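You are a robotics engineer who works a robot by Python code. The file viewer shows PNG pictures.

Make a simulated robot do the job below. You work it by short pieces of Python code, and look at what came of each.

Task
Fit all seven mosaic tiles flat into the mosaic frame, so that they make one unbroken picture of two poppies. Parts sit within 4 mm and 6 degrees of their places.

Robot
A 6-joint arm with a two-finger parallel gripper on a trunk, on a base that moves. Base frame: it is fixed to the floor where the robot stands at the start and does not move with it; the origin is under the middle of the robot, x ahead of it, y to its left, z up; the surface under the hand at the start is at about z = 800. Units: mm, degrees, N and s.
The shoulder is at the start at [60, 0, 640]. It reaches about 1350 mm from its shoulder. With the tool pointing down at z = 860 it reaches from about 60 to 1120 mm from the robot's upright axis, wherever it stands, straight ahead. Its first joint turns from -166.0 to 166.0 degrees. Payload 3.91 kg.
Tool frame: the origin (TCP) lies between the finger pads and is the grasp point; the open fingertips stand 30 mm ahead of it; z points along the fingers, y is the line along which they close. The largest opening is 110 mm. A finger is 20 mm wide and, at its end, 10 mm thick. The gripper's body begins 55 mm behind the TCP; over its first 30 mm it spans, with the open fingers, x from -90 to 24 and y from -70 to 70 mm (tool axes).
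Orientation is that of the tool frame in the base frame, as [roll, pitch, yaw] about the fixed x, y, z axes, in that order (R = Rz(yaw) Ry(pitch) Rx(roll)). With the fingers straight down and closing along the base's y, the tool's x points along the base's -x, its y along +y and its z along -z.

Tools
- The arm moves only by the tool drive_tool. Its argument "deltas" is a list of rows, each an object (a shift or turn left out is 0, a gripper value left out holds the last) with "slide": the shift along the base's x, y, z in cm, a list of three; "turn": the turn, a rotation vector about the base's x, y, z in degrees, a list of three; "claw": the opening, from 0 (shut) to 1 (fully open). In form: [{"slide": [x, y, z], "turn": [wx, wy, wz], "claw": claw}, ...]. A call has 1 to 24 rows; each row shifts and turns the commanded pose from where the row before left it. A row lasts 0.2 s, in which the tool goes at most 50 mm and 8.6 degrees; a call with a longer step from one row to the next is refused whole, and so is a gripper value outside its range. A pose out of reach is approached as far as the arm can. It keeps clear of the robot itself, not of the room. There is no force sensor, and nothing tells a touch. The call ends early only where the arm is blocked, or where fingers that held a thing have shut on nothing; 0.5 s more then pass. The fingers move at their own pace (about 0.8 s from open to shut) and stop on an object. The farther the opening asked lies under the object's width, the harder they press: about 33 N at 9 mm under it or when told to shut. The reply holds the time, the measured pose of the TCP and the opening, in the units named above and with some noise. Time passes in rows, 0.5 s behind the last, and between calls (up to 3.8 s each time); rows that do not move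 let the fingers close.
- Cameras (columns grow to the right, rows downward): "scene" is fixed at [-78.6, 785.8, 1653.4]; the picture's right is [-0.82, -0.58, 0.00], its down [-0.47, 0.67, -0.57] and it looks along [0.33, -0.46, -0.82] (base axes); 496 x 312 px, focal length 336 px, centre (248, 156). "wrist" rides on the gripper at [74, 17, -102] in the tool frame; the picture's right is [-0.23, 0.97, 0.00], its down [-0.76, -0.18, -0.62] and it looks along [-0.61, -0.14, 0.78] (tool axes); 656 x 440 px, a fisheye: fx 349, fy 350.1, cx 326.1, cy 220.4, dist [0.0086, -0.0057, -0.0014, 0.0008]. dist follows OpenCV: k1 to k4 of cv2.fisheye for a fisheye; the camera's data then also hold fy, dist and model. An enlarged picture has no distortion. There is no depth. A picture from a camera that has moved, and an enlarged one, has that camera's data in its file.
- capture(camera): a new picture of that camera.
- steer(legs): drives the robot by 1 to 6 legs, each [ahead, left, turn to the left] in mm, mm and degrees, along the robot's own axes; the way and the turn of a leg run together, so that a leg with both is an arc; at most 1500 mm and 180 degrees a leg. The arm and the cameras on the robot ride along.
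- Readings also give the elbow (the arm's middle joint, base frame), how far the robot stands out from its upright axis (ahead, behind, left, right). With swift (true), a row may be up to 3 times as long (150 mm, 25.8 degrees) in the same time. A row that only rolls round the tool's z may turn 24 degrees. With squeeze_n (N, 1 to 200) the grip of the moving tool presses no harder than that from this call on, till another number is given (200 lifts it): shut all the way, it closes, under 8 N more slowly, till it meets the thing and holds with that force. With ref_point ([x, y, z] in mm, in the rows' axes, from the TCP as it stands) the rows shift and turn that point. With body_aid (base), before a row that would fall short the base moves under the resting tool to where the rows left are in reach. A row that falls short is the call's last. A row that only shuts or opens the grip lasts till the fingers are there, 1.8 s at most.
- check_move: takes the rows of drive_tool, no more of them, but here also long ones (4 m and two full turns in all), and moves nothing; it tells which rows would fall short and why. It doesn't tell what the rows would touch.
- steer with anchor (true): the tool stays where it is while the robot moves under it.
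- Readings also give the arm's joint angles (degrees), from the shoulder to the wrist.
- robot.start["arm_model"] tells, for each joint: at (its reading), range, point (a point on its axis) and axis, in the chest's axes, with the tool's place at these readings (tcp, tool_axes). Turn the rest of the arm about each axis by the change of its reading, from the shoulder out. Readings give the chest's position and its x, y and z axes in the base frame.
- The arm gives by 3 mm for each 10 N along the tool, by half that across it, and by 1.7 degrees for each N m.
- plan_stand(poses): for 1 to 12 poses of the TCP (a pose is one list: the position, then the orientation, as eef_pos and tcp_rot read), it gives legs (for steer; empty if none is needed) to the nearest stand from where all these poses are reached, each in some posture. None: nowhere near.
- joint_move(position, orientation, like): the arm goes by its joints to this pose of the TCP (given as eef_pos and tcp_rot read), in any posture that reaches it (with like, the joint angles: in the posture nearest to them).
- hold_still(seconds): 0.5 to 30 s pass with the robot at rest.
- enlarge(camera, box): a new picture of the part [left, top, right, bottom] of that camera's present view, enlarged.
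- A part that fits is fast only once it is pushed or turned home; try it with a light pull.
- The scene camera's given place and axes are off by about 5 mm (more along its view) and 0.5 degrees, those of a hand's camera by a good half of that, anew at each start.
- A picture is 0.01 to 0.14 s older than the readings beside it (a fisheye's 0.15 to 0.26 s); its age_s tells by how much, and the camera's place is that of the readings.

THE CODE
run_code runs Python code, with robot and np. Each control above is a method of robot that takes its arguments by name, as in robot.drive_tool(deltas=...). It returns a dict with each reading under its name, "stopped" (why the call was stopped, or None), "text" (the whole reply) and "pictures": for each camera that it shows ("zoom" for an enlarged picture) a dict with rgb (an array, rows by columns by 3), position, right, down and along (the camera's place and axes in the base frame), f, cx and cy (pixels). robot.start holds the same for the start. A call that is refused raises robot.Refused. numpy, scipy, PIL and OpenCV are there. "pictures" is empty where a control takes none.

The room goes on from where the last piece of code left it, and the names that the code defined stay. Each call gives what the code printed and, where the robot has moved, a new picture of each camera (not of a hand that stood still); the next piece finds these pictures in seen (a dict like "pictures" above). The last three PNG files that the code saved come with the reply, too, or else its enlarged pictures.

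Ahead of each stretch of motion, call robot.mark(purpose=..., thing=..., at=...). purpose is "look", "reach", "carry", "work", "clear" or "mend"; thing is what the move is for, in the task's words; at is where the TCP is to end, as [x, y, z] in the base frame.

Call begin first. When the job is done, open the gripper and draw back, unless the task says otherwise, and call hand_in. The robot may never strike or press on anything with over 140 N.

Request:
begin()

```text
The code runs in /workdir/runs/start0.
time: 0.0
eef_pos: [637.2, 189.1, 1023.3]
tcp_rot: [-179.9, 0.1, 180.0]
finger_gap: 110.1
joint angles: [-18.1, 0.8, 0.0, 94.2, 0.0, 84.9, 18.1]
elbow: [113.9, 17.8, 1229.4]
robot x, y, heading: [-1.0, 0.3, 0.0]
stands out: [734.0, 305.0, 305.0, 305.0]
chest position: [62.3, 0.1, 639.9]
chest axes: [[1.0, 0.0, -0.003], [0.0, 1.0, -0.0007], [0.003, 0.0007, 1.0]]
at 0 s; pictures: scene, wrist
```

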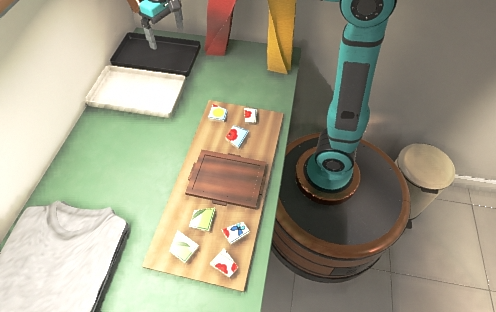

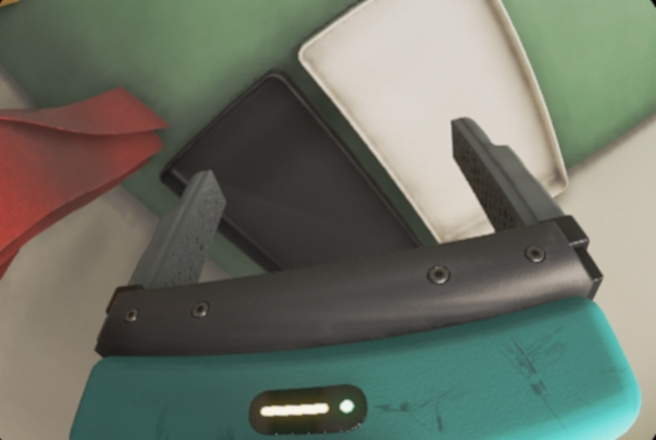

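```python
from PIL import Image
print(robot.start.keys())
print(robot.start['text'])
print(robot.start['arm_model'])
for k,v in robot.start['pictures'].items():
    print(k,{a:b for a,b in v.items() if a!='rgb'})
r=robot.enlarge(camera='scene',box=[130,90,310,300])
z=r['pictures']['zoom']
print({a:b for a,b in z.items() if a!='rgb'}, z['rgb'].shape)
Image.fromarray(z['rgb']).save('a.png')
```

```text
dict_keys(['stopped', 'text', 'time', 'eef_pos', 'tcp_rot', 'finger_gap', 'joint angles', 'elbow', 'robot x, y, heading', 'stands out', 'chest position', 'chest axes', 'pictures', 'arm_model'])
time: 0.0
eef_pos: [637.2, 189.1, 1023.3]
tcp_rot: [-179.9, 0.1, 180.0]
finger_gap: 110.1
joint angles: [-18.1, 0.8, 0.0, 94.2, 0.0, 84.9, 18.1]
elbow: [113.9, 17.8, 1229.4]
robot x, y, heading: [-1.0, 0.3, 0.0]
stands out: [734.0, 305.0, 305.0, 305.0]
chest position: [62.3, 0.1, 639.9]
chest axes: [[1.0, 0.0, -0.003], [0.0, 1.0, -0.0007], [0.003, 0.0007, 1.0]]
{'at': [-18.1, 0.81, 0.0, 94.2, -0.04, 84.87, 18.11], 'range': [[-164.0, 164.0], [-84.0, 118.0], [0.0, 0.0], [2.0, 147.0], [-164.0, 164.0], [-115.0, 115.0], [-172.0, 172.0]], 'point': [[-1.5, -0.3, -149.3], [-1.9, -0.4, 0.7], [-0.1, 0.2, 178.5], [48.2, 16.2, 592.9], [217.8, 71.6, 624.3], [570.2, 186.8, 592.9], [570.6, 186.8, 522.9]], 'axis': [[0.003, 0.0007, -1.0], [-0.3107, 0.9505, -0.0003], [0.0, 0.0, 0.0], [-0.3107, 0.9505, -0.0003], [0.9471, 0.3096, -0.0843], [-0.3108, 0.9505, -0.001], [0.0052, 0.0006, -1.0]], 'slides': [False, False, False, False, False, False, False], 'tcp': [571.3, 186.9, 387.9], 'tool_axes': [[-1.0, 0.0001, -0.0052], [0.0001, 1.0, 0.0006], [0.0052, 0.0006, -1.0]]}
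scene {'position': array([ -78.6,  785.8, 1653.4]), 'right': array([-0.8172, -0.5763,  0.    ]), 'down': array([-0.4747,  0.6731, -0.5671]), 'along': array([ 0.3268, -0.4634, -0.8237]), 'f': 335.5, 'cx': 248.0, 'cy': 156.0, 'age_s': 0.019}
wrist {'position': array([ 564. ,  205.6, 1126.4]), 'right': array([ 0.228 ,  0.9736, -0.0019]), 'down': array([ 0.7619, -0.1772,  0.623 ]), 'along': array([ 0.6062, -0.1435, -0.7823]), 'f': 349.0, 'cx': 326.1, 'cy': 220.4, 'fy': 350.1, 'dist': array([ 0.0086, -0.0057, -0.0014,  0.0008]), 'model': 'fisheye', 'age_s': 0.199}
{'position': array([ -78.6,  785.8, 1653.4]), 'right': array([-0.8172, -0.5763,  0.    ]), 'down': array([-0.4747,  0.6731, -0.5671]), 'along': array([ 0.3268, -0.4634, -0.8237]), 'f': 498.5, 'cx': 289.6, 'cy': 98.1, 'age_s': 0.019} (312, 496, 3)
at 0 s; pictures: a.png
```

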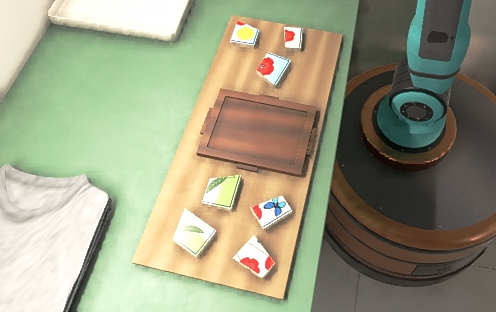

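```python
import cv2
def proj(c,P):
    P=np.asarray(P,float); d=P-c['position']
    x=d@c['right']; y=d@c['down']; z=d@c['along']
    if c.get('model')=='fisheye':
        r=np.hypot(x,y); th=np.arctan2(r,z); k=c['dist']
        thd=th*(1+k[0]*th**2+k[1]*th**4+k[2]*th**6+k[3]*th**8)
        s=thd/np.maximum(r,1e-9)
        return np.stack([c['cx']+c['f']*x*s,c['cy']+c['fy']*y*s],-1)
    return np.stack([c['cx']+c['f']*x/z,c['cy']+c.get('fy',c['f'])*y/z],-1)
def ray(c,uv):
    uv=np.asarray(uv,float)
    x=(uv[...,0]-c['cx'])/c['f']; y=(uv[...,1]-c['cy'])/c.get('fy',c['f'])
    if c.get('model')=='fisheye':
        thd=np.hypot(x,y); th=thd.copy(); k=c['dist']
        for i in range(10):
            th=thd/(1+k[0]*th**2+k[1]*th**4+k[2]*th**6+k[3]*th**8)
        s=np.sin(th)/np.maximum(thd,1e-9); x=x*s;y=y*s;z=np.cos(th)
    else: z=np.ones_like(x)
    return x[...,None]*c['right']+y[...,None]*c['down']+z[...,None]*c['along']
def back(c,uv,z):
    d=ray(c,uv); t=(z-c['position'][2])/d[...,2]
    return c['position']+d*np.asarray(t)[...,None]
S=robot.start['pictures']['scene']
for uv in [(209,100),(284,112),(245,291),(143,267),(228,178),(217,113),(250,115),(236,135),(202,218),(236,232),(183,246),(223,263)]:
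    print(uv,back(S,uv,810).round())
zs=[]
for cx,cy in [(234,118),(235,150),(228,178),(218,222),(204,254)]:
    r=robot.enlarge(camera='scene',box=[cx-43,cy-27,cx+43,cy+27]); zs.append(r['pictures']['zoom'])
im=np.vstack([np.hstack([zs[0]['rgb'],zs[1]['rgb']]),np.hstack([zs[2]['rgb'],zs[3]['rgb']]),np.hstack([zs[4]['rgb'],zs[4]['rgb']*0])])
Image.fromarray(im).save('a.png')
```

```text
(209, 100) [501. 197. 810.]
(284, 112) [261.  95. 810.]
(245, 291) [ 36. 636. 810.]
(143, 267) [276. 735. 810.]
(228, 178) [259. 409. 810.]
(217, 113) [442. 228. 810.]
(250, 115) [346. 172. 810.]
(236, 135) [334. 267. 810.]
(202, 218) [240. 550. 810.]
(236, 232) [142. 529. 810.]
(183, 246) [231. 638. 810.]
(223, 263) [120. 613. 810.]
at 0 s; pictures: a.png
```

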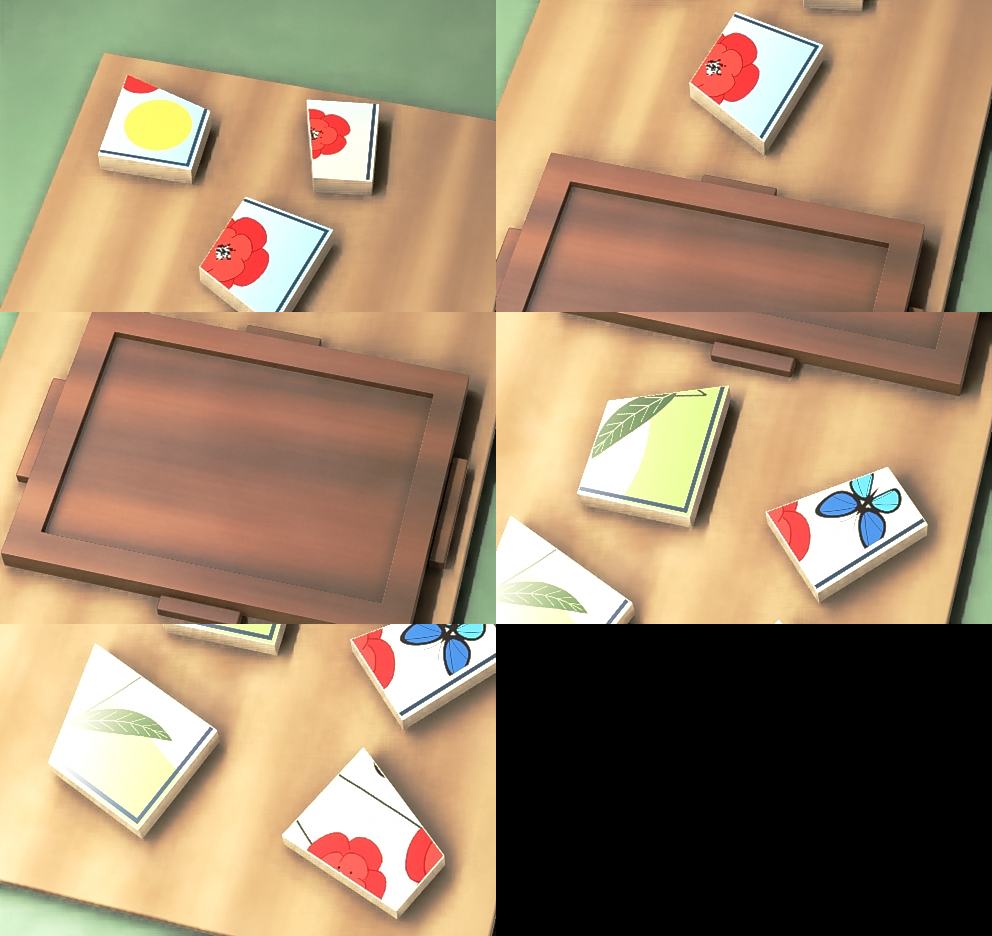

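```python
cent={'sun':(217,113),'small':(250,115),'sky':(236,135),'leafA':(202,218),'fly':(236,232),'leafB':(183,246),'mid':(223,263)}
Z={}
for k,(cx,cy) in cent.items():
    r=robot.enlarge(camera='scene',box=[cx-32,cy-20,cx+32,cy+20]); Z[k]=r['pictures']['zoom']
for k,(cx,cy) in {'f0':(203,158),'f1':(262,167),'f2':(255,202),'f3':(193,191),'f':(228,178)}.items():
    w=41 if k=='f' else 32
    r=robot.enlarge(camera='scene',box=[cx-w,cy-w*0.625,cx+w,cy+w*0.625]); Z[k]=r['pictures']['zoom']
print({k:(v['f'],v['cx'],v['cy']) for k,v in Z.items()})
def rect(c,cen,z,half,s=4,ang=0):
    # top view: image right = +u, image up = +v; u at angle ang from base x
    n=int(2*half[0]*s),int(2*half[1]*s)
    u=(np.arange(n[0])-n[0]/2)/s; v=-(np.arange(n[1])-n[1]/2)/s
    U,V=np.meshgrid(u,v); a=np.radians(ang)
    P=np.stack([cen[0]+U*np.cos(a)-V*np.sin(a),cen[1]+U*np.sin(a)+V*np.cos(a),np.full_like(U,z)],-1)
    p=proj(c,P).astype(np.float32)
    return cv2.remap(c['rgb'],p[...,0],p[...,1],cv2.INTER_CUBIC)
ks=list(cent)
def up(a,s=2): return cv2.resize(a,None,fx=s,fy=s,interpolation=cv2.INTER_CUBIC)
Image.fromarray(np.vstack([np.hstack([up(Z[k]['rgb'][:,80:416]) for k in kk]) for kk in (ks[:2],ks[2:4])])).save('a.png')
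Image.fromarray(np.vstack([np.hstack([up(Z[k]['rgb'][:,80:416]) for k in kk]) for kk in (ks[4:6],[ks[6],'f0'])])).save('b.png')
Image.fromarray(up(Z['f']['rgb'],3)).save('c.png')
```

```text
{'sun': (2600.4, 488.2, 489.2), 'small': (2600.4, 232.5, 473.8), 'sky': (2600.4, 341.0, 318.8), 'leafA': (2600.4, 604.5, -324.5), 'fly': (2600.4, 341.0, -433.0), 'leafB': (2600.4, 751.8, -541.5), 'mid': (2600.4, 441.8, -673.2), 'f0': (2600.4, 596.8, 140.5), 'f1': (2600.4, 139.5, 70.8), 'f2': (2600.4, 193.8, -200.5), 'f3': (2600.4, 674.2, -115.2), 'f': (2029.6, 369.0, 22.9)}
at 0 s; pictures: a.png, b.png, c.png
```

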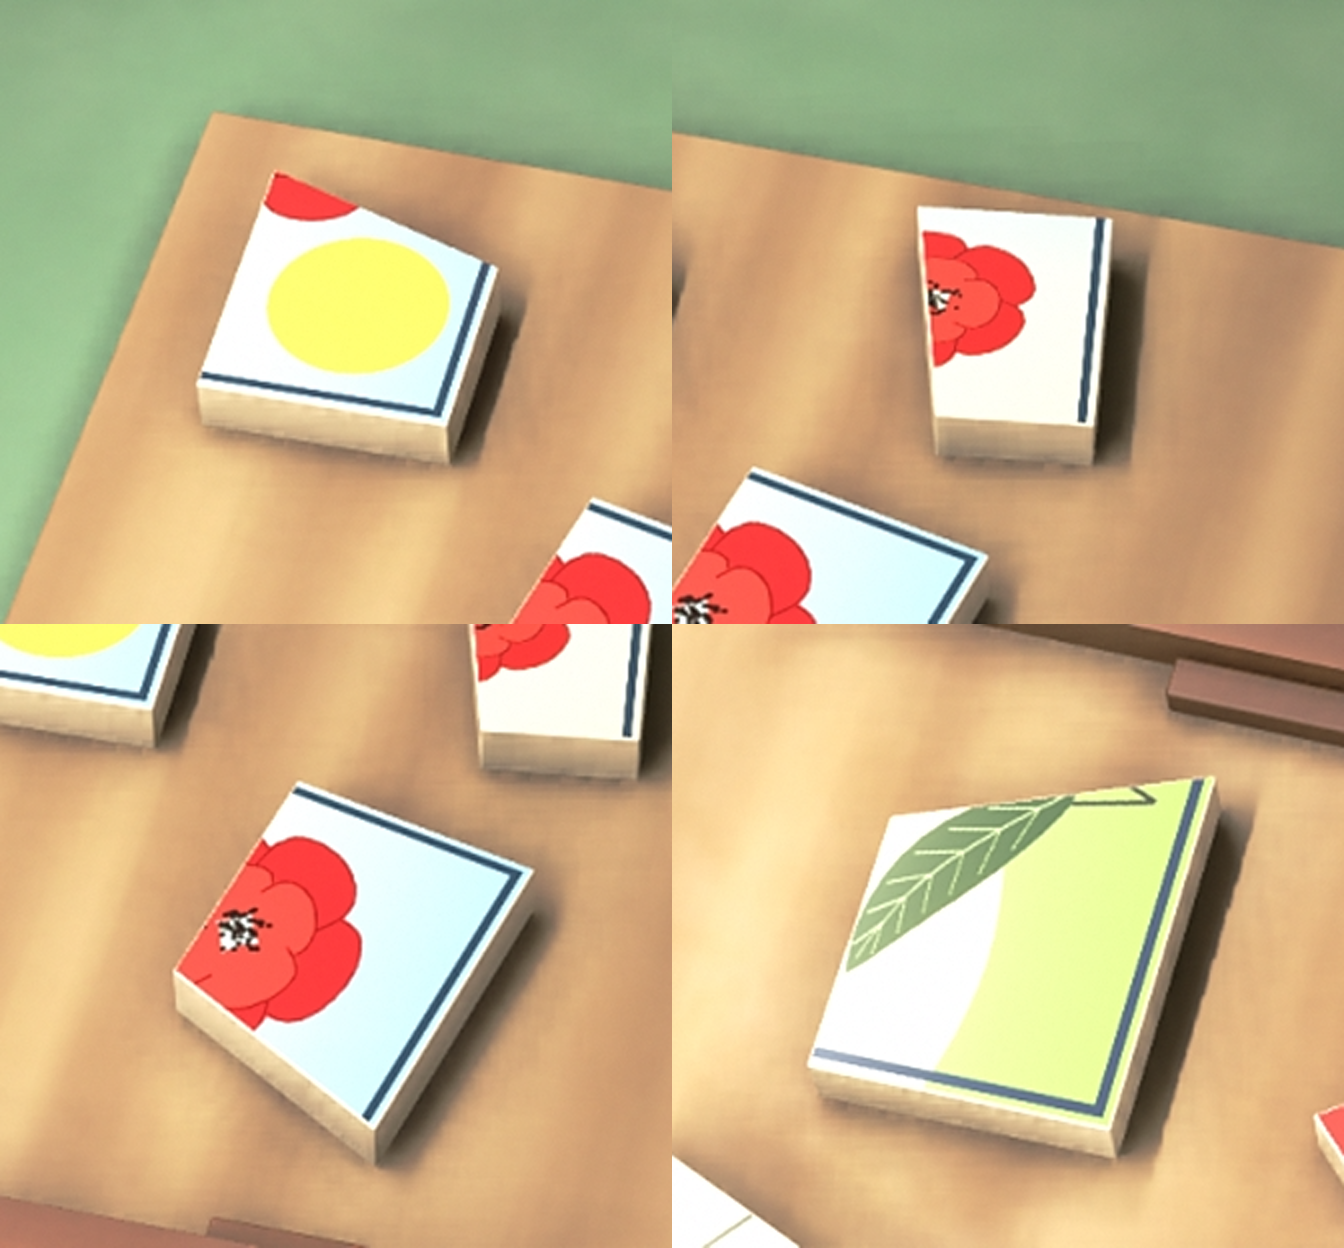

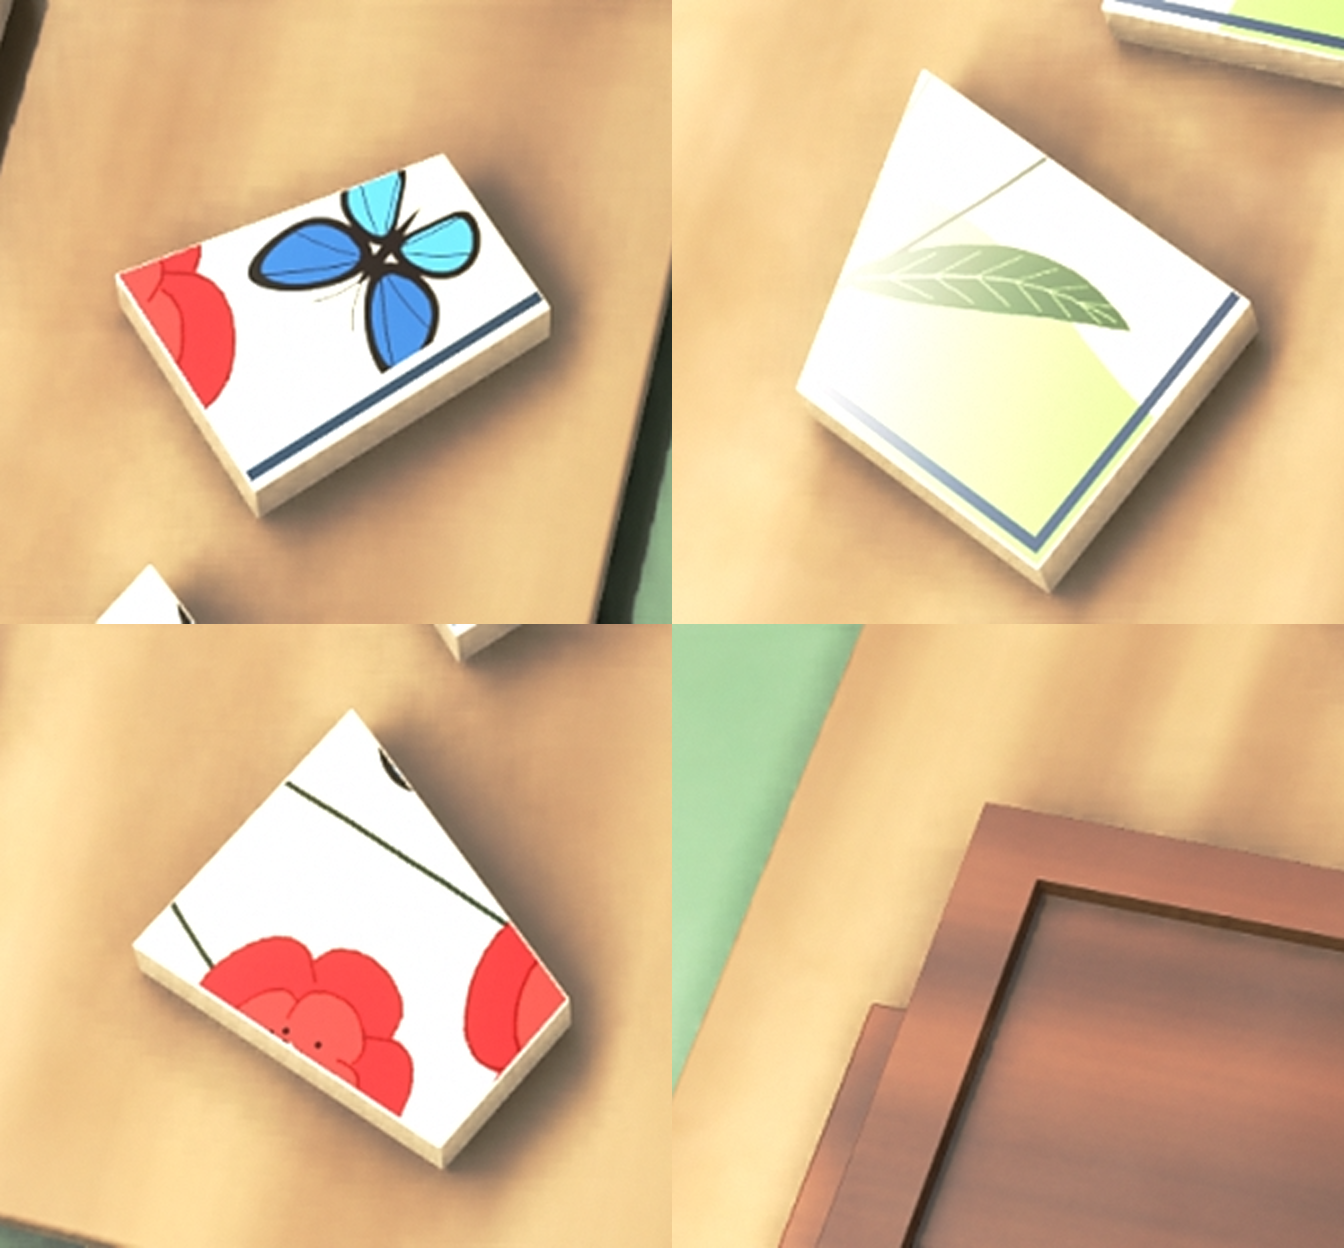

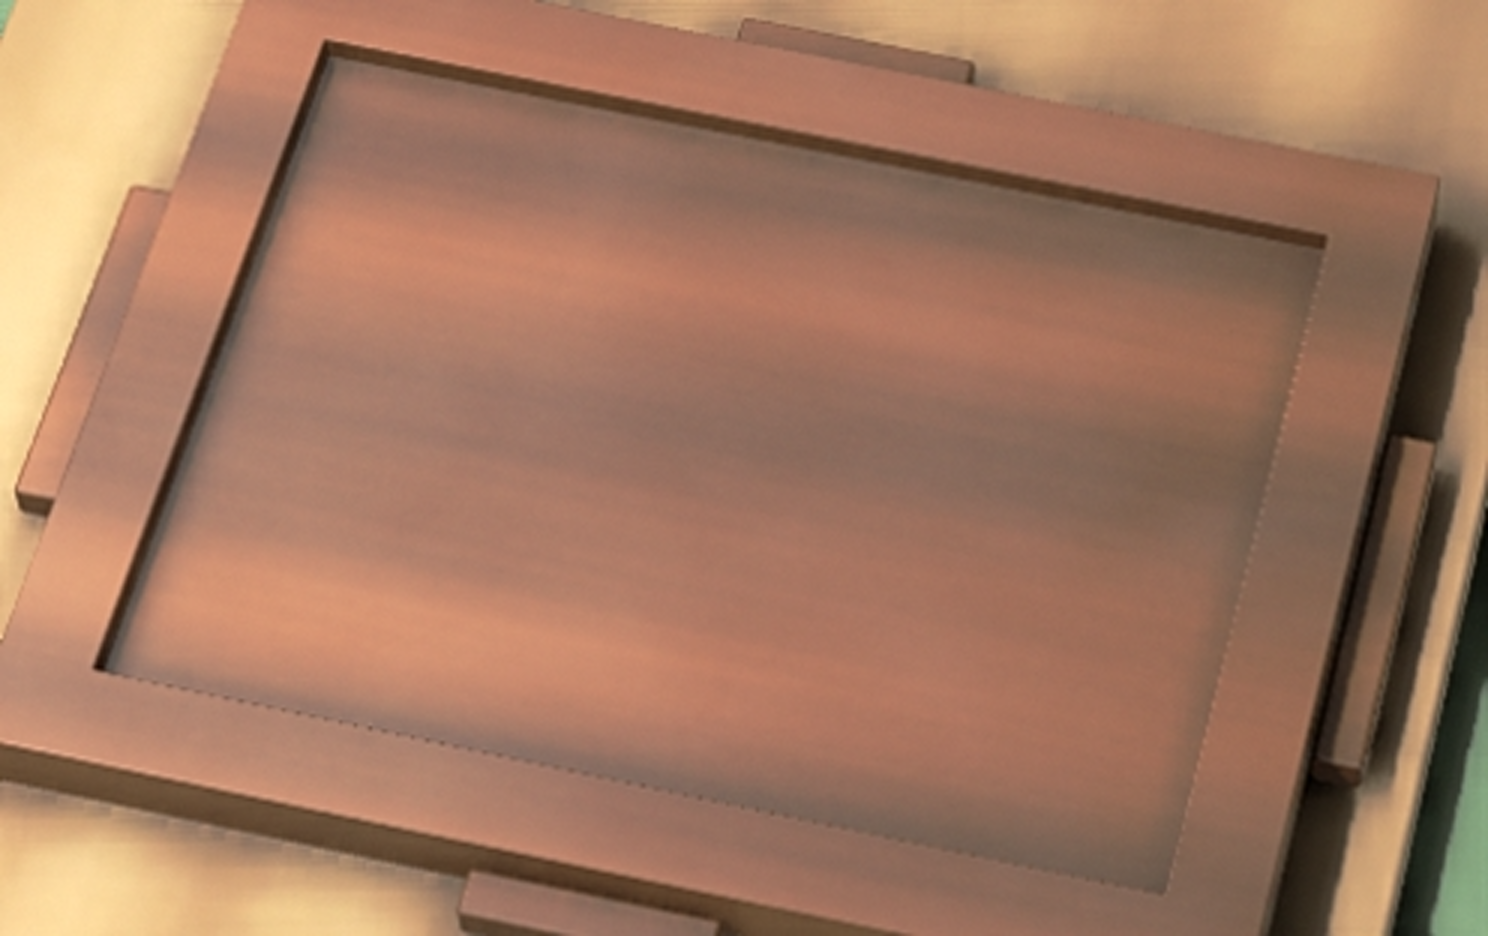

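```python
disp={'sun':([(274,171),(498,267),(447,426),(197,383)],(0,0),2,(449,464)),
'small':([(917,206),(1112,218),(1093,427),(934,418)],(672,0),2,(1091,465)),
'sky':([(297,781),(535,870),(376,1129),(173,971)],(0,624),2,(377,1165)),
'leafA':([(889,816),(1216,775),(1114,1130),(807,1066)],(672,624),2,(1117,1158)),
'fly':([(114,274),(443,153),(550,305),(255,490)],(0,0),3,(259,518)),
'leafB':([(922,68),(1251,301),(1040,570),(796,388)],(672,0),2,(1048,594)),
'mid':([(352,708),(569,998),(441,1148),(132,945)],(0,624),2,(443,1170))}
UV={}
def desc(P):
    P=np.array(P)[:,:2]; E=np.roll(P,-1,0)-P; L=np.linalg.norm(E,axis=1); A=np.degrees(np.arctan2(E[:,1],E[:,0]))
    ang=180-np.abs((A-np.roll(A,1)+180)%360-180)
    return 'c',P.mean(0).round(1),'L',L.round(1),'dir',A.round(1),'ang',ang.round(1)
for k,(p,o,i,b) in disp.items():
    uv=(np.array(p)-o)/2+[80,0]; UV[k]=uv
    P=back(Z[k],uv,822)
    bb=(np.array(b)-o)/2+[80,0]
    hs=np.arange(5,30,.1); e=[np.linalg.norm(proj(Z[k],P[i]-[0,0,h])-bb) for h in hs]
    print(k,*desc(P),'h',hs[np.argmin(e)].round(1))
UV['f']=np.array([(326,40),(1328,235),(1166,893),(92,669)])/3
F=back(Z['f'],UV['f'],820);print(F.round(1),*desc(F))
Image.fromarray(np.vstack([np.hstack([up(Z[k]['rgb'][:,80:416]) for k in kk]) for kk in (['f0','f1'],['f3','f2'])])).save('a.png')
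```

```text
sun c [431.3 233.7] L [57.  45.5 54.5 62. ] dir [-174.2  113.6   22.6  -66.6] ang [ 72.4 107.8  89.   90.8] h 12.1
small c [338.5 180.8] L [42.1 58.7 33.2 59.7] dir [-149.5  120.5   31.   -51. ] ang [81.5 90.  90.5 98. ] h 12.2
sky c [326.8 273.1] L [54.7 72.7 57.3 55.1] dir [-170.4   99.5   -8.3  -80.4] ang [ 90.   89.9  72.2 107.9] h 12.1
leafA c [235.  554.2] L [57.2 67.  54.  47.3] dir [-136.9  113.5   23.   -66.6] ang [109.7  70.4  89.5  90.4] h 11.8
fly c [138.5 530.6] L [59.4 32.8 58.2 45. ] dir [-123.3  158.9   68.5  -21.3] ang [ 78.  102.1  89.7  90.2] h 13.1
leafB c [225.3 642.5] L [71.2 53.2 51.9 56.5] dir [-179.2   90.9    0.6  -69.1] ang [ 69.9  90.2  89.7 110.3] h 11.6
mid c [111.2 613.5] L [59.2 30.2 59.1 51. ] dir [162.9  85.    3.1 -95.8] ang [ 78.7 102.   98.1  81.1] h 12.5
[[361.8 387.2 820. ]
 [203.6 323.1 820. ]
 [157.1 436.1 820. ]
 [315.8 500.6 820. ]] c [259.6 411.8] L [170.7 122.2 171.3 122.4] dir [-157.9  112.4   22.1  -67.9] ang [90.  90.3 89.7 90. ]
at 0 s; pictures: a.png
```

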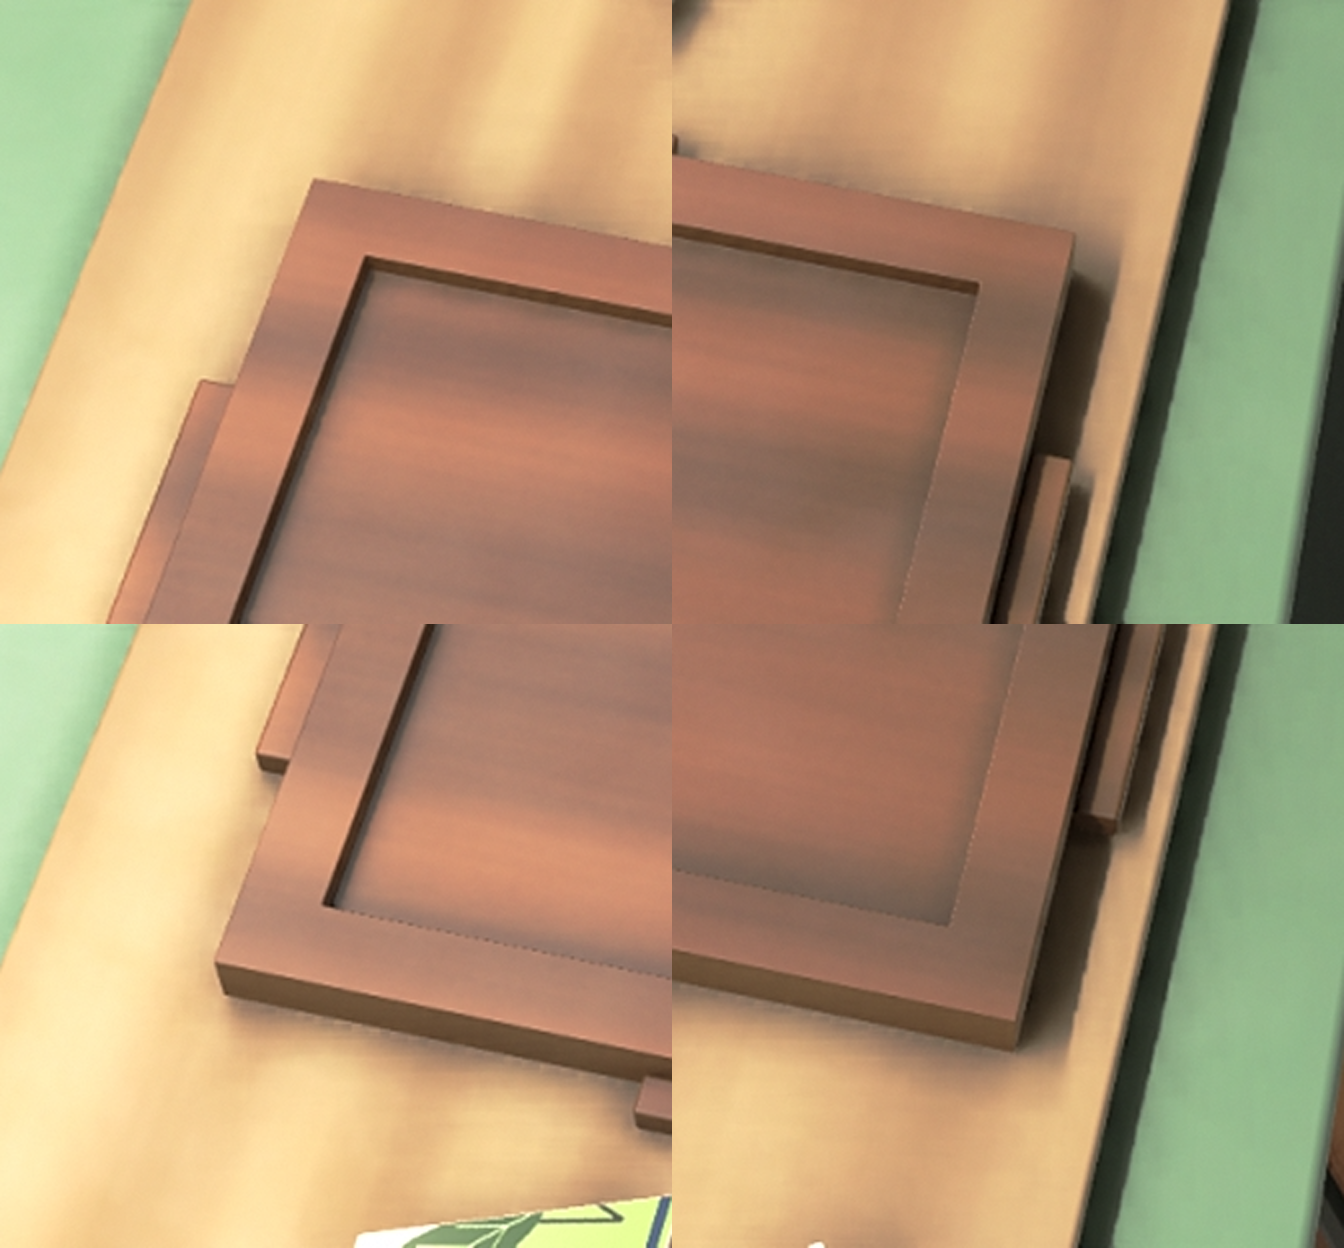

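```python
np.set_printoptions(suppress=True,linewidth=160)
for i in range(5):
    r=robot.capture(camera='wrist'); c=r['pictures']['wrist']
    print(r.get('eef_pos'),r.get('tcp_rot'),r.get('time'),c['position'],c['right'],c['along'])
print(r.keys(), r['text'])
A=robot.enlarge(camera='wrist',box=[150,150,270,230])['pictures']['zoom']
B=robot.enlarge(camera='wrist',box=[420,100,540,180])['pictures']['zoom']
print({a:b for a,b in A.items() if a!='rgb'},A['rgb'].shape)
print({a:b for a,b in B.items() if a!='rgb'})
Image.fromarray(np.hstack([A['rgb'],B['rgb']])).save('a.png')
# layout preview
topedge={'sun':1,'sky':1,'mid':1,'small':0,'fly':3,'leafA':3,'leafB':0}
can=np.zeros((900,1100,3),np.uint8)
pos={'sky':(-30,58),'sun':(34,58),'fly':(-42,0),'mid':(1,0),'small':(43,0),'leafA':(-32,-58),'leafB':(30,-58)}
for k in cent:
    P=back(Z[k],UV[k],822); i=topedge[k]; e=P[(i+1)%4]-P[i]; a=np.arctan2(e[1],e[0]); c0=P.mean(0)
    im=rect(Z[k],c0,822,(50,40),4,np.degrees(a))
    R=np.array([[np.cos(a),np.sin(a)],[-np.sin(a),np.cos(a)]]); q=(P-c0)[:,:2]@R.T
    m=np.zeros(im.shape[:2],np.uint8); cv2.fillPoly(m,[np.round(q*[4,-4]+[200,160]).astype(np.int32)],1)
    x0=int(550+pos[k][0]*4-200); y0=int(450-pos[k][1]*4-160)
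    can[y0:y0+320,x0:x0+400][m>0]=im[m>0]
Image.fromarray(can).save('b.png')
print(back(S,[(215,53),(278,70)],800))
```

```text
None None None [ 564.   205.6 1126.4] [ 0.228   0.9736 -0.0019] [ 0.6062 -0.1435 -0.7823]
None None None [ 564.   205.6 1126.4] [ 0.228   0.9736 -0.0019] [ 0.6062 -0.1435 -0.7823]
None None None [ 564.   205.6 1126.4] [ 0.228   0.9736 -0.0019] [ 0.6062 -0.1435 -0.7823]
None None None [ 564.   205.6 1126.4] [ 0.228   0.9736 -0.0019] [ 0.6062 -0.1435 -0.7823]
None None None [ 564.   205.6 1126.4] [ 0.228   0.9736 -0.0019] [ 0.6062 -0.1435 -0.7823]
dict_keys(['stopped', 'text', 'taken', 'pictures']) taken
{'position': array([ 564. ,  205.6, 1126.4]), 'right': array([ 0.228 ,  0.9736, -0.0019]), 'down': array([ 0.7619, -0.1772,  0.623 ]), 'along': array([ 0.6062, -0.1435, -0.7823]), 'f': 1651.6, 'cx': 923.7, 'cy': 487.3, 'age_s': 0.199} (656, 656, 3)
{'position': array([ 564. ,  205.6, 1126.4]), 'right': array([ 0.228 ,  0.9736, -0.0019]), 'down': array([ 0.7619, -0.1772,  0.623 ]), 'along': array([ 0.6062, -0.1435, -0.7823]), 'f': 1429.7, 'cx': -396.2, 'cy': 707.9, 'age_s': 0.199}
[[647.78482711 -19.9924376  800.        ]
 [393.69560778 -79.09543786 800.        ]]
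at 0 s; pictures: a.png, b.png
```

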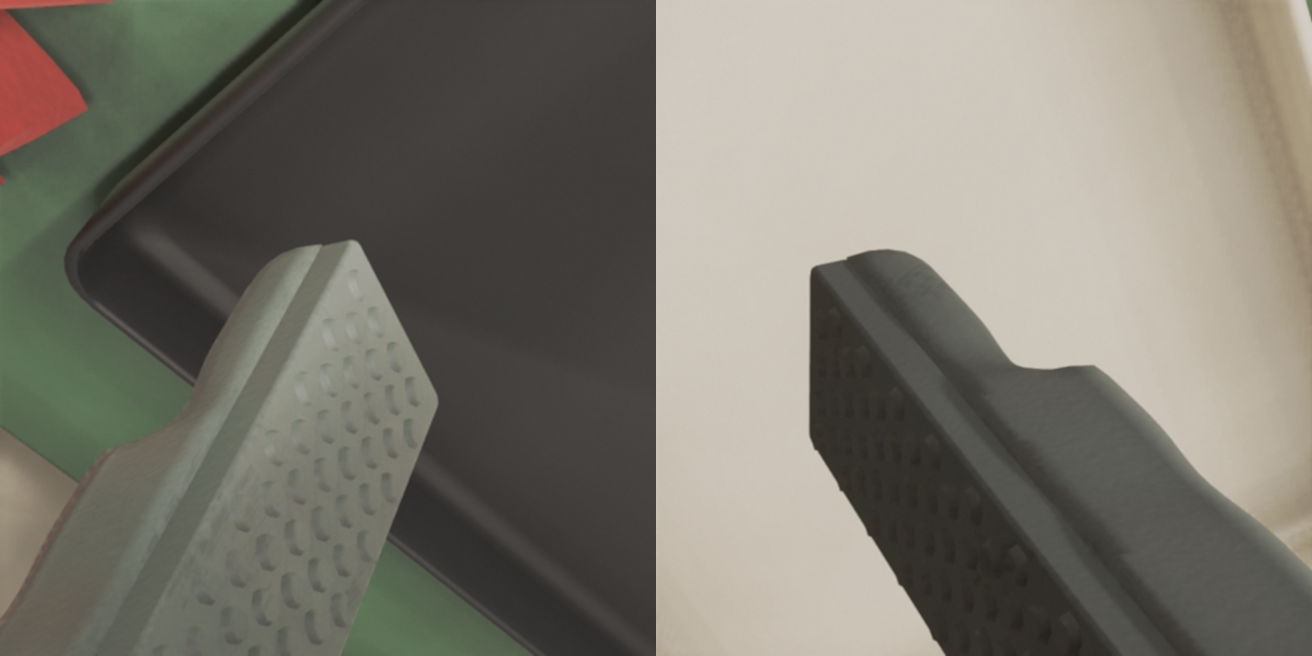

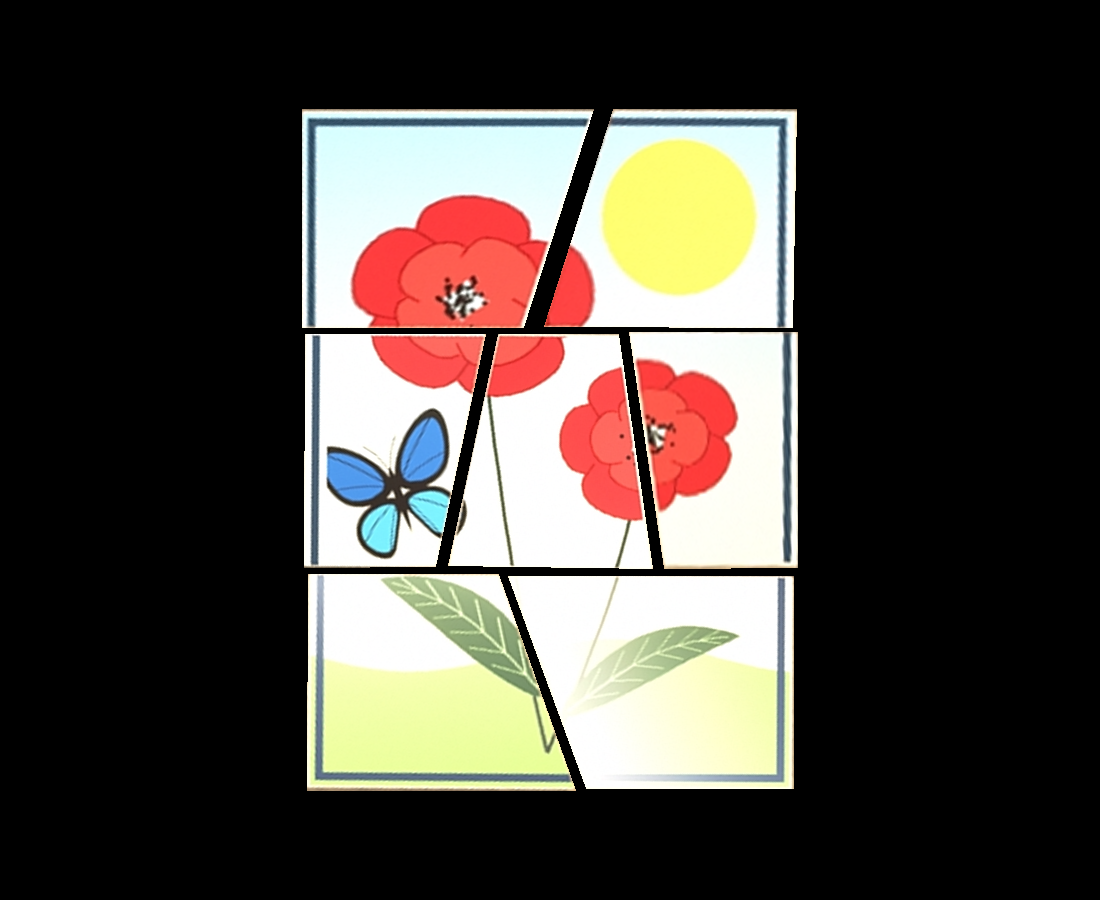

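```python
from scipy.spatial.transform import Rotation as Rot
from scipy.optimize import least_squares
def Rm(rpy): return Rot.from_euler('xyz',rpy,degrees=True).as_matrix()
st=robot.start; last=st
p0=np.array(st['eef_pos']);R0=Rm(st['tcp_rot'])
print(st['eef_pos'],st['tcp_rot'])
W0=st['pictures']['wrist']
print('cam in tool',R0.T@(W0['position']-p0), R0.T@np.c_[W0['right'],W0['down'],W0['along']])
for c,uv,y in [(A,(355,239),-55),(A,(439,401),-55),(B,(155,267),55),(B,(154,440),55)]:
    o=R0.T@(c['position']-p0); d=R0.T@ray(c,uv); print(o+d*(y-o[1])/d[1])
tips=np.array([[10,-55,30],[-10,-55,30],[10,55,30],[-10,55,30]])
print(proj(S,tips@R0.T+p0))
G=robot.enlarge(camera='scene',box=[128,8,208,58])['pictures']['zoom']
im=up(G['rgb'],3)
for u in proj(G,tips@R0.T+p0): cv2.circle(im,tuple(np.round(u*3).astype(int)),3,(255,0,0),-1)
Image.fromarray(im).save('a.png')
E=robot.enlarge(camera='scene',box=[215,265,280,305])['pictures']['zoom']
Image.fromarray(up(E['rgb'],2)).save('b.png')
```

```text
[637.2, 189.1, 1023.3] [-179.9, 0.1, 180.0]
cam in tool [  73.01994516   16.31980881 -103.2562417 ] [[-0.22799634 -0.76298618 -0.60483371]
 [ 0.97360253 -0.17828475 -0.14213257]
 [ 0.00059868 -0.62135907  0.78360609]]
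[  7.86576293 -55.          35.53212096]
[-11.84877938 -55.          35.77297502]
[11.62690521 55.         27.65973642]
[-6.91486757 55.         27.67914815]
[[185.28039868  31.48679468]
 [180.59348994  29.28740272]
 [161.43385233  49.57482419]
 [156.66652729  47.15309062]]
at 0 s; pictures: a.png, b.png
```

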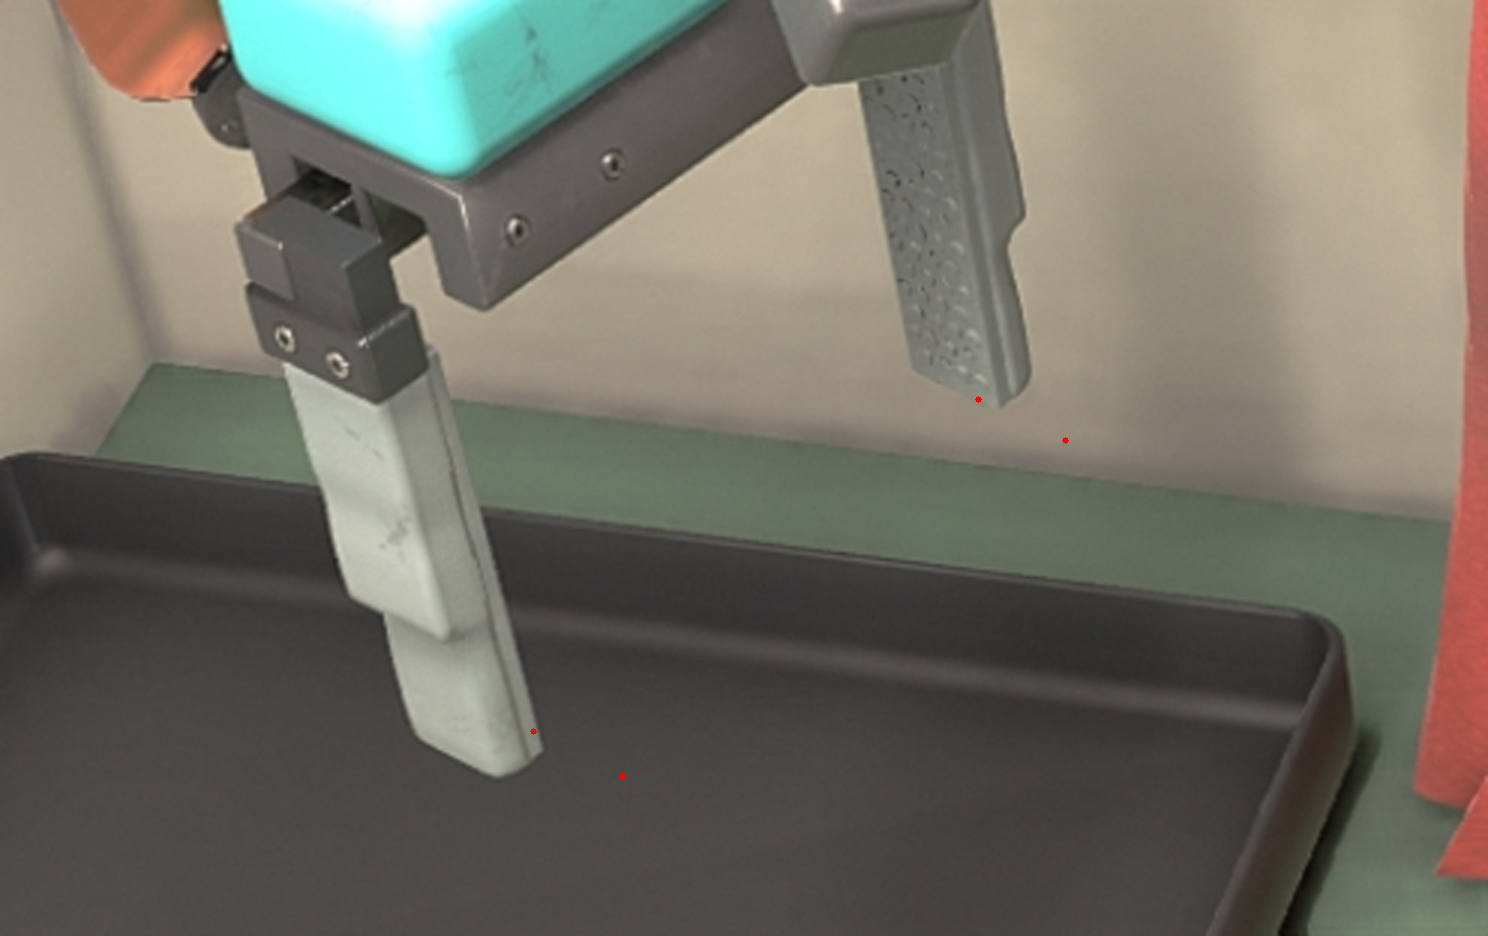

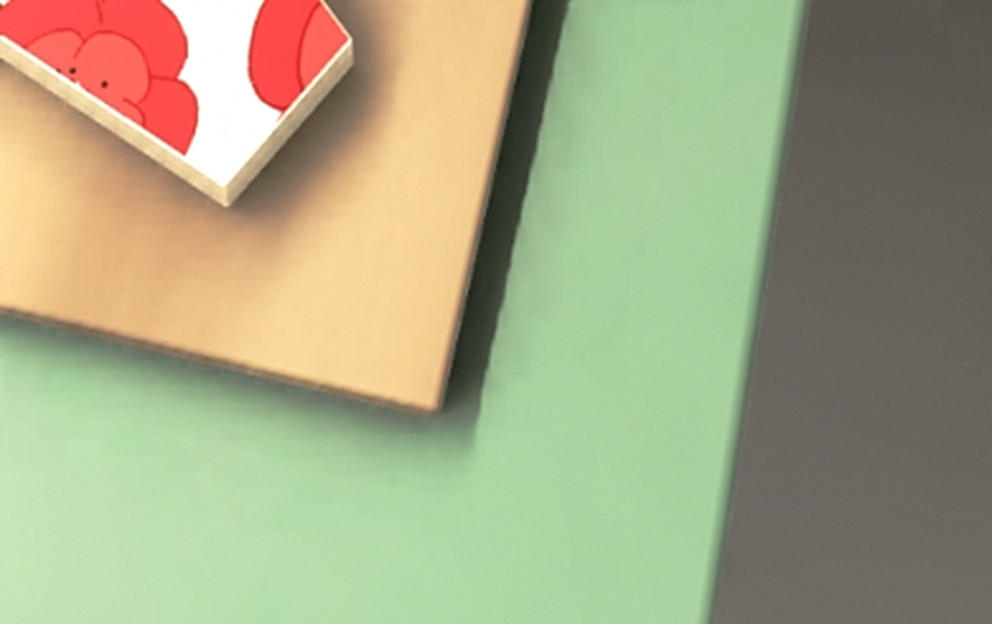

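```python
def Rpsi(psi): return Rot.from_euler('z',psi,degrees=True).as_matrix()@np.diag([-1.,1,-1])
cmd={'p':p0.copy(),'psi':0.0,'claw':1.0}
LOG=[]
def profile(n,ramp=3):
    v=np.minimum(1,np.minimum((np.arange(n)+.6)/ramp,(n-np.arange(n)-.4)/ramp)); return np.cumsum(v)/v.sum()
def bez(ctrl,t):
    c=[np.asarray(x,float)[None] for x in ctrl]; t=np.asarray(t)[:,None]
    while len(c)>1: c=[a*(1-t)+b*t for a,b in zip(c[:-1],c[1:])]
    return c[0]
def plan(p,psi=None,claw=None,via=(),vmax=35,frm=None,nmin=2,ramp=3,claw_from=0):
    f=frm or cmd
    psi=f['psi'] if psi is None else psi; claw=f['claw'] if claw is None else claw
    C=bez([f['p'],*via,p],np.linspace(0,1,400)); s=np.r_[0,np.cumsum(np.linalg.norm(np.diff(C,axis=0),axis=1))]
    ok=False
    for rp in (ramp,2,1.5,1):
        for n in range(nmin,25):
            u=np.r_[0,profile(n,rp)]; m=np.diff(u).max()
            if m*s[-1]<=vmax and m*abs(psi-f['psi'])<=8.55: ok=True;break
        if ok:break
    assert ok
    Q=np.stack([np.interp(u*s[-1],s,C[:,j]) for j in range(3)],1)
    rows=[]
    for i in range(n):
        w=np.clip((u[i+1]-claw_from)/(1-claw_from)*1.4,0,1)
        rows.append({'slide':((Q[i+1]-Q[i])/10).tolist(),'turn':[0,0,float((u[i+1]-u[i])*(psi-f['psi']))],'claw':float(claw if u[i+1]>claw_from else f['claw'])})
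    return rows,{'p':np.array(p,float),'psi':psi,'claw':claw}
def run(rows,end,**kw):
    global last
    r=robot.drive_tool(deltas=rows,**kw); last=r; cmd.update(end); LOG.append((dict(cmd),r))
    R=Rm(r['tcp_rot']); e=Rot.from_matrix(R@Rpsi(cmd['psi']).T).as_rotvec(degrees=True)
    print(len(rows),'rows; stopped',r['stopped'],'t',r['time'],'pos',r['eef_pos'],'cmd',cmd['p'].round(1),'roterr',e.round(2),'gap',r['finger_gap'],'j',r['joint angles'])
    return r
tgt=[418,230,925]
rows,end=plan(tgt,-66.6,0.70,via=[(430,228,1010)],claw_from=0.3)
print(robot.check_move(deltas=rows)['text'])
robot.mark(purpose='reach',thing='mosaic tile with the sun',at=[418,230,845])
r=run(rows,end); print(r['text'],r['pictures'].keys())
```

```text
every row is in reach
11 rows; stopped None t 3.5 pos [417.2, 229.3, 924.2] cmd [418. 230. 925.] roterr [-0.35  0.06  0.2 ] gap 76.9 j [-32.8, -15.9, 0.0, 120.4, -0.2, 75.7, 99.3]
time: 3.5
eef_pos: [417.2, 229.3, 924.2]
tcp_rot: [-179.8, 0.3, 113.6]
finger_gap: 76.9
joint angles: [-32.8, -15.9, 0.0, 120.4, -0.2, 75.7, 99.3]
elbow: [-36.9, -64.5, 1223.3]
joints allow a turn about the tool's z of: [70.0, -270.0]
robot x, y, heading: [-1.0, 0.3, 0.0]
stands out: [500.0, 305.0, 327.0, 305.0]
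chest position: [61.2, 0.9, 640.2]
chest axes: [[1.0, 0.0, -0.0015], [0.0, 1.0, -0.0003], [0.0015, 0.0003, 1.0]] dict_keys([])
at 4 s; pictures: scene, wrist
```

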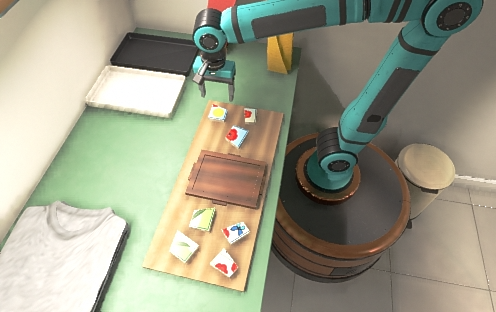

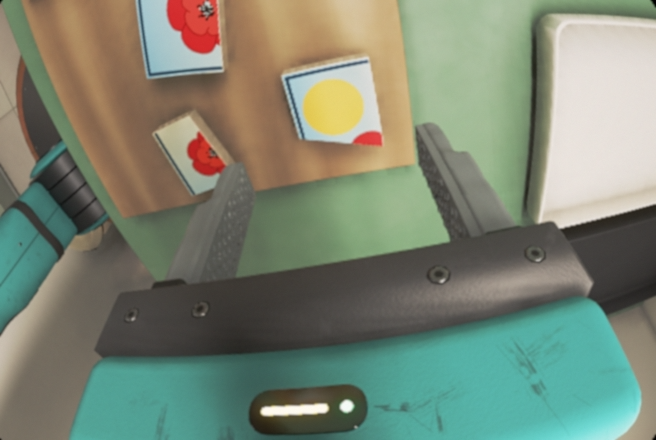

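```python
def zoom(cam,box): return robot.enlarge(camera=cam,box=[float(b) for b in box])['pictures']['zoom']
W1=robot.capture(camera='wrist')['pictures']['wrist']; r1=last
p1=np.array(r1['eef_pos']);R1=Rm(r1['tcp_rot'])
print('cam in tool',R1.T@(W1['position']-p1), R1.T@np.c_[W1['right'],W1['down'],W1['along']])
print(seen['wrist']['position'],W1['position'])
V1={'sun':zoom('wrist',[268,35,398,165]),'sky':zoom('wrist',[125,0,240,100]),'small':zoom('wrist',[140,95,270,215]),'tipB':zoom('wrist',[375,95,475,195]),
    'G':zoom('scene',[180,65,256,113])}
Image.fromarray(np.vstack([np.hstack([V1['sun']['rgb'],V1['sky']['rgb']]),np.hstack([V1['small']['rgb'],V1['tipB']['rgb']])])).save('a.png')
Image.fromarray(up(V1['G']['rgb'],3)).save('b.png')
for k,v in V1.items(): print(k,v['position'],v['f'],v['cx'],v['cy'],v['rgb'].shape)
```

```text
cam in tool [  73.2982709    16.73071679 -102.54421777] [[-0.2267784  -0.76226199 -0.60625625]
 [ 0.97396927 -0.17749813 -0.1411533 ]
 [ 0.00008766 -0.62250157  0.78268254]]
[ 403.3  303.8 1026.3] [ 403.3  303.8 1026.3]
sun [ 403.3  303.8 1026.3] 1512.1 293.4 897.1 (656, 656, 3)
sky [ 403.3  303.8 1026.3] 1292.5 994.8 1107.7 (656, 656, 3)
small [ 403.3  303.8 1026.3] 1436.7 888.9 637.9 (656, 656, 3)
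tipB [ 403.3  303.8 1026.3] 1960.3 -276.9 791.1 (656, 656, 3)
G [ -78.6  785.8 1653.4] 2181.0 443.0 591.5 (312, 496, 3)
at 4 s; pictures: a.png, b.png
```

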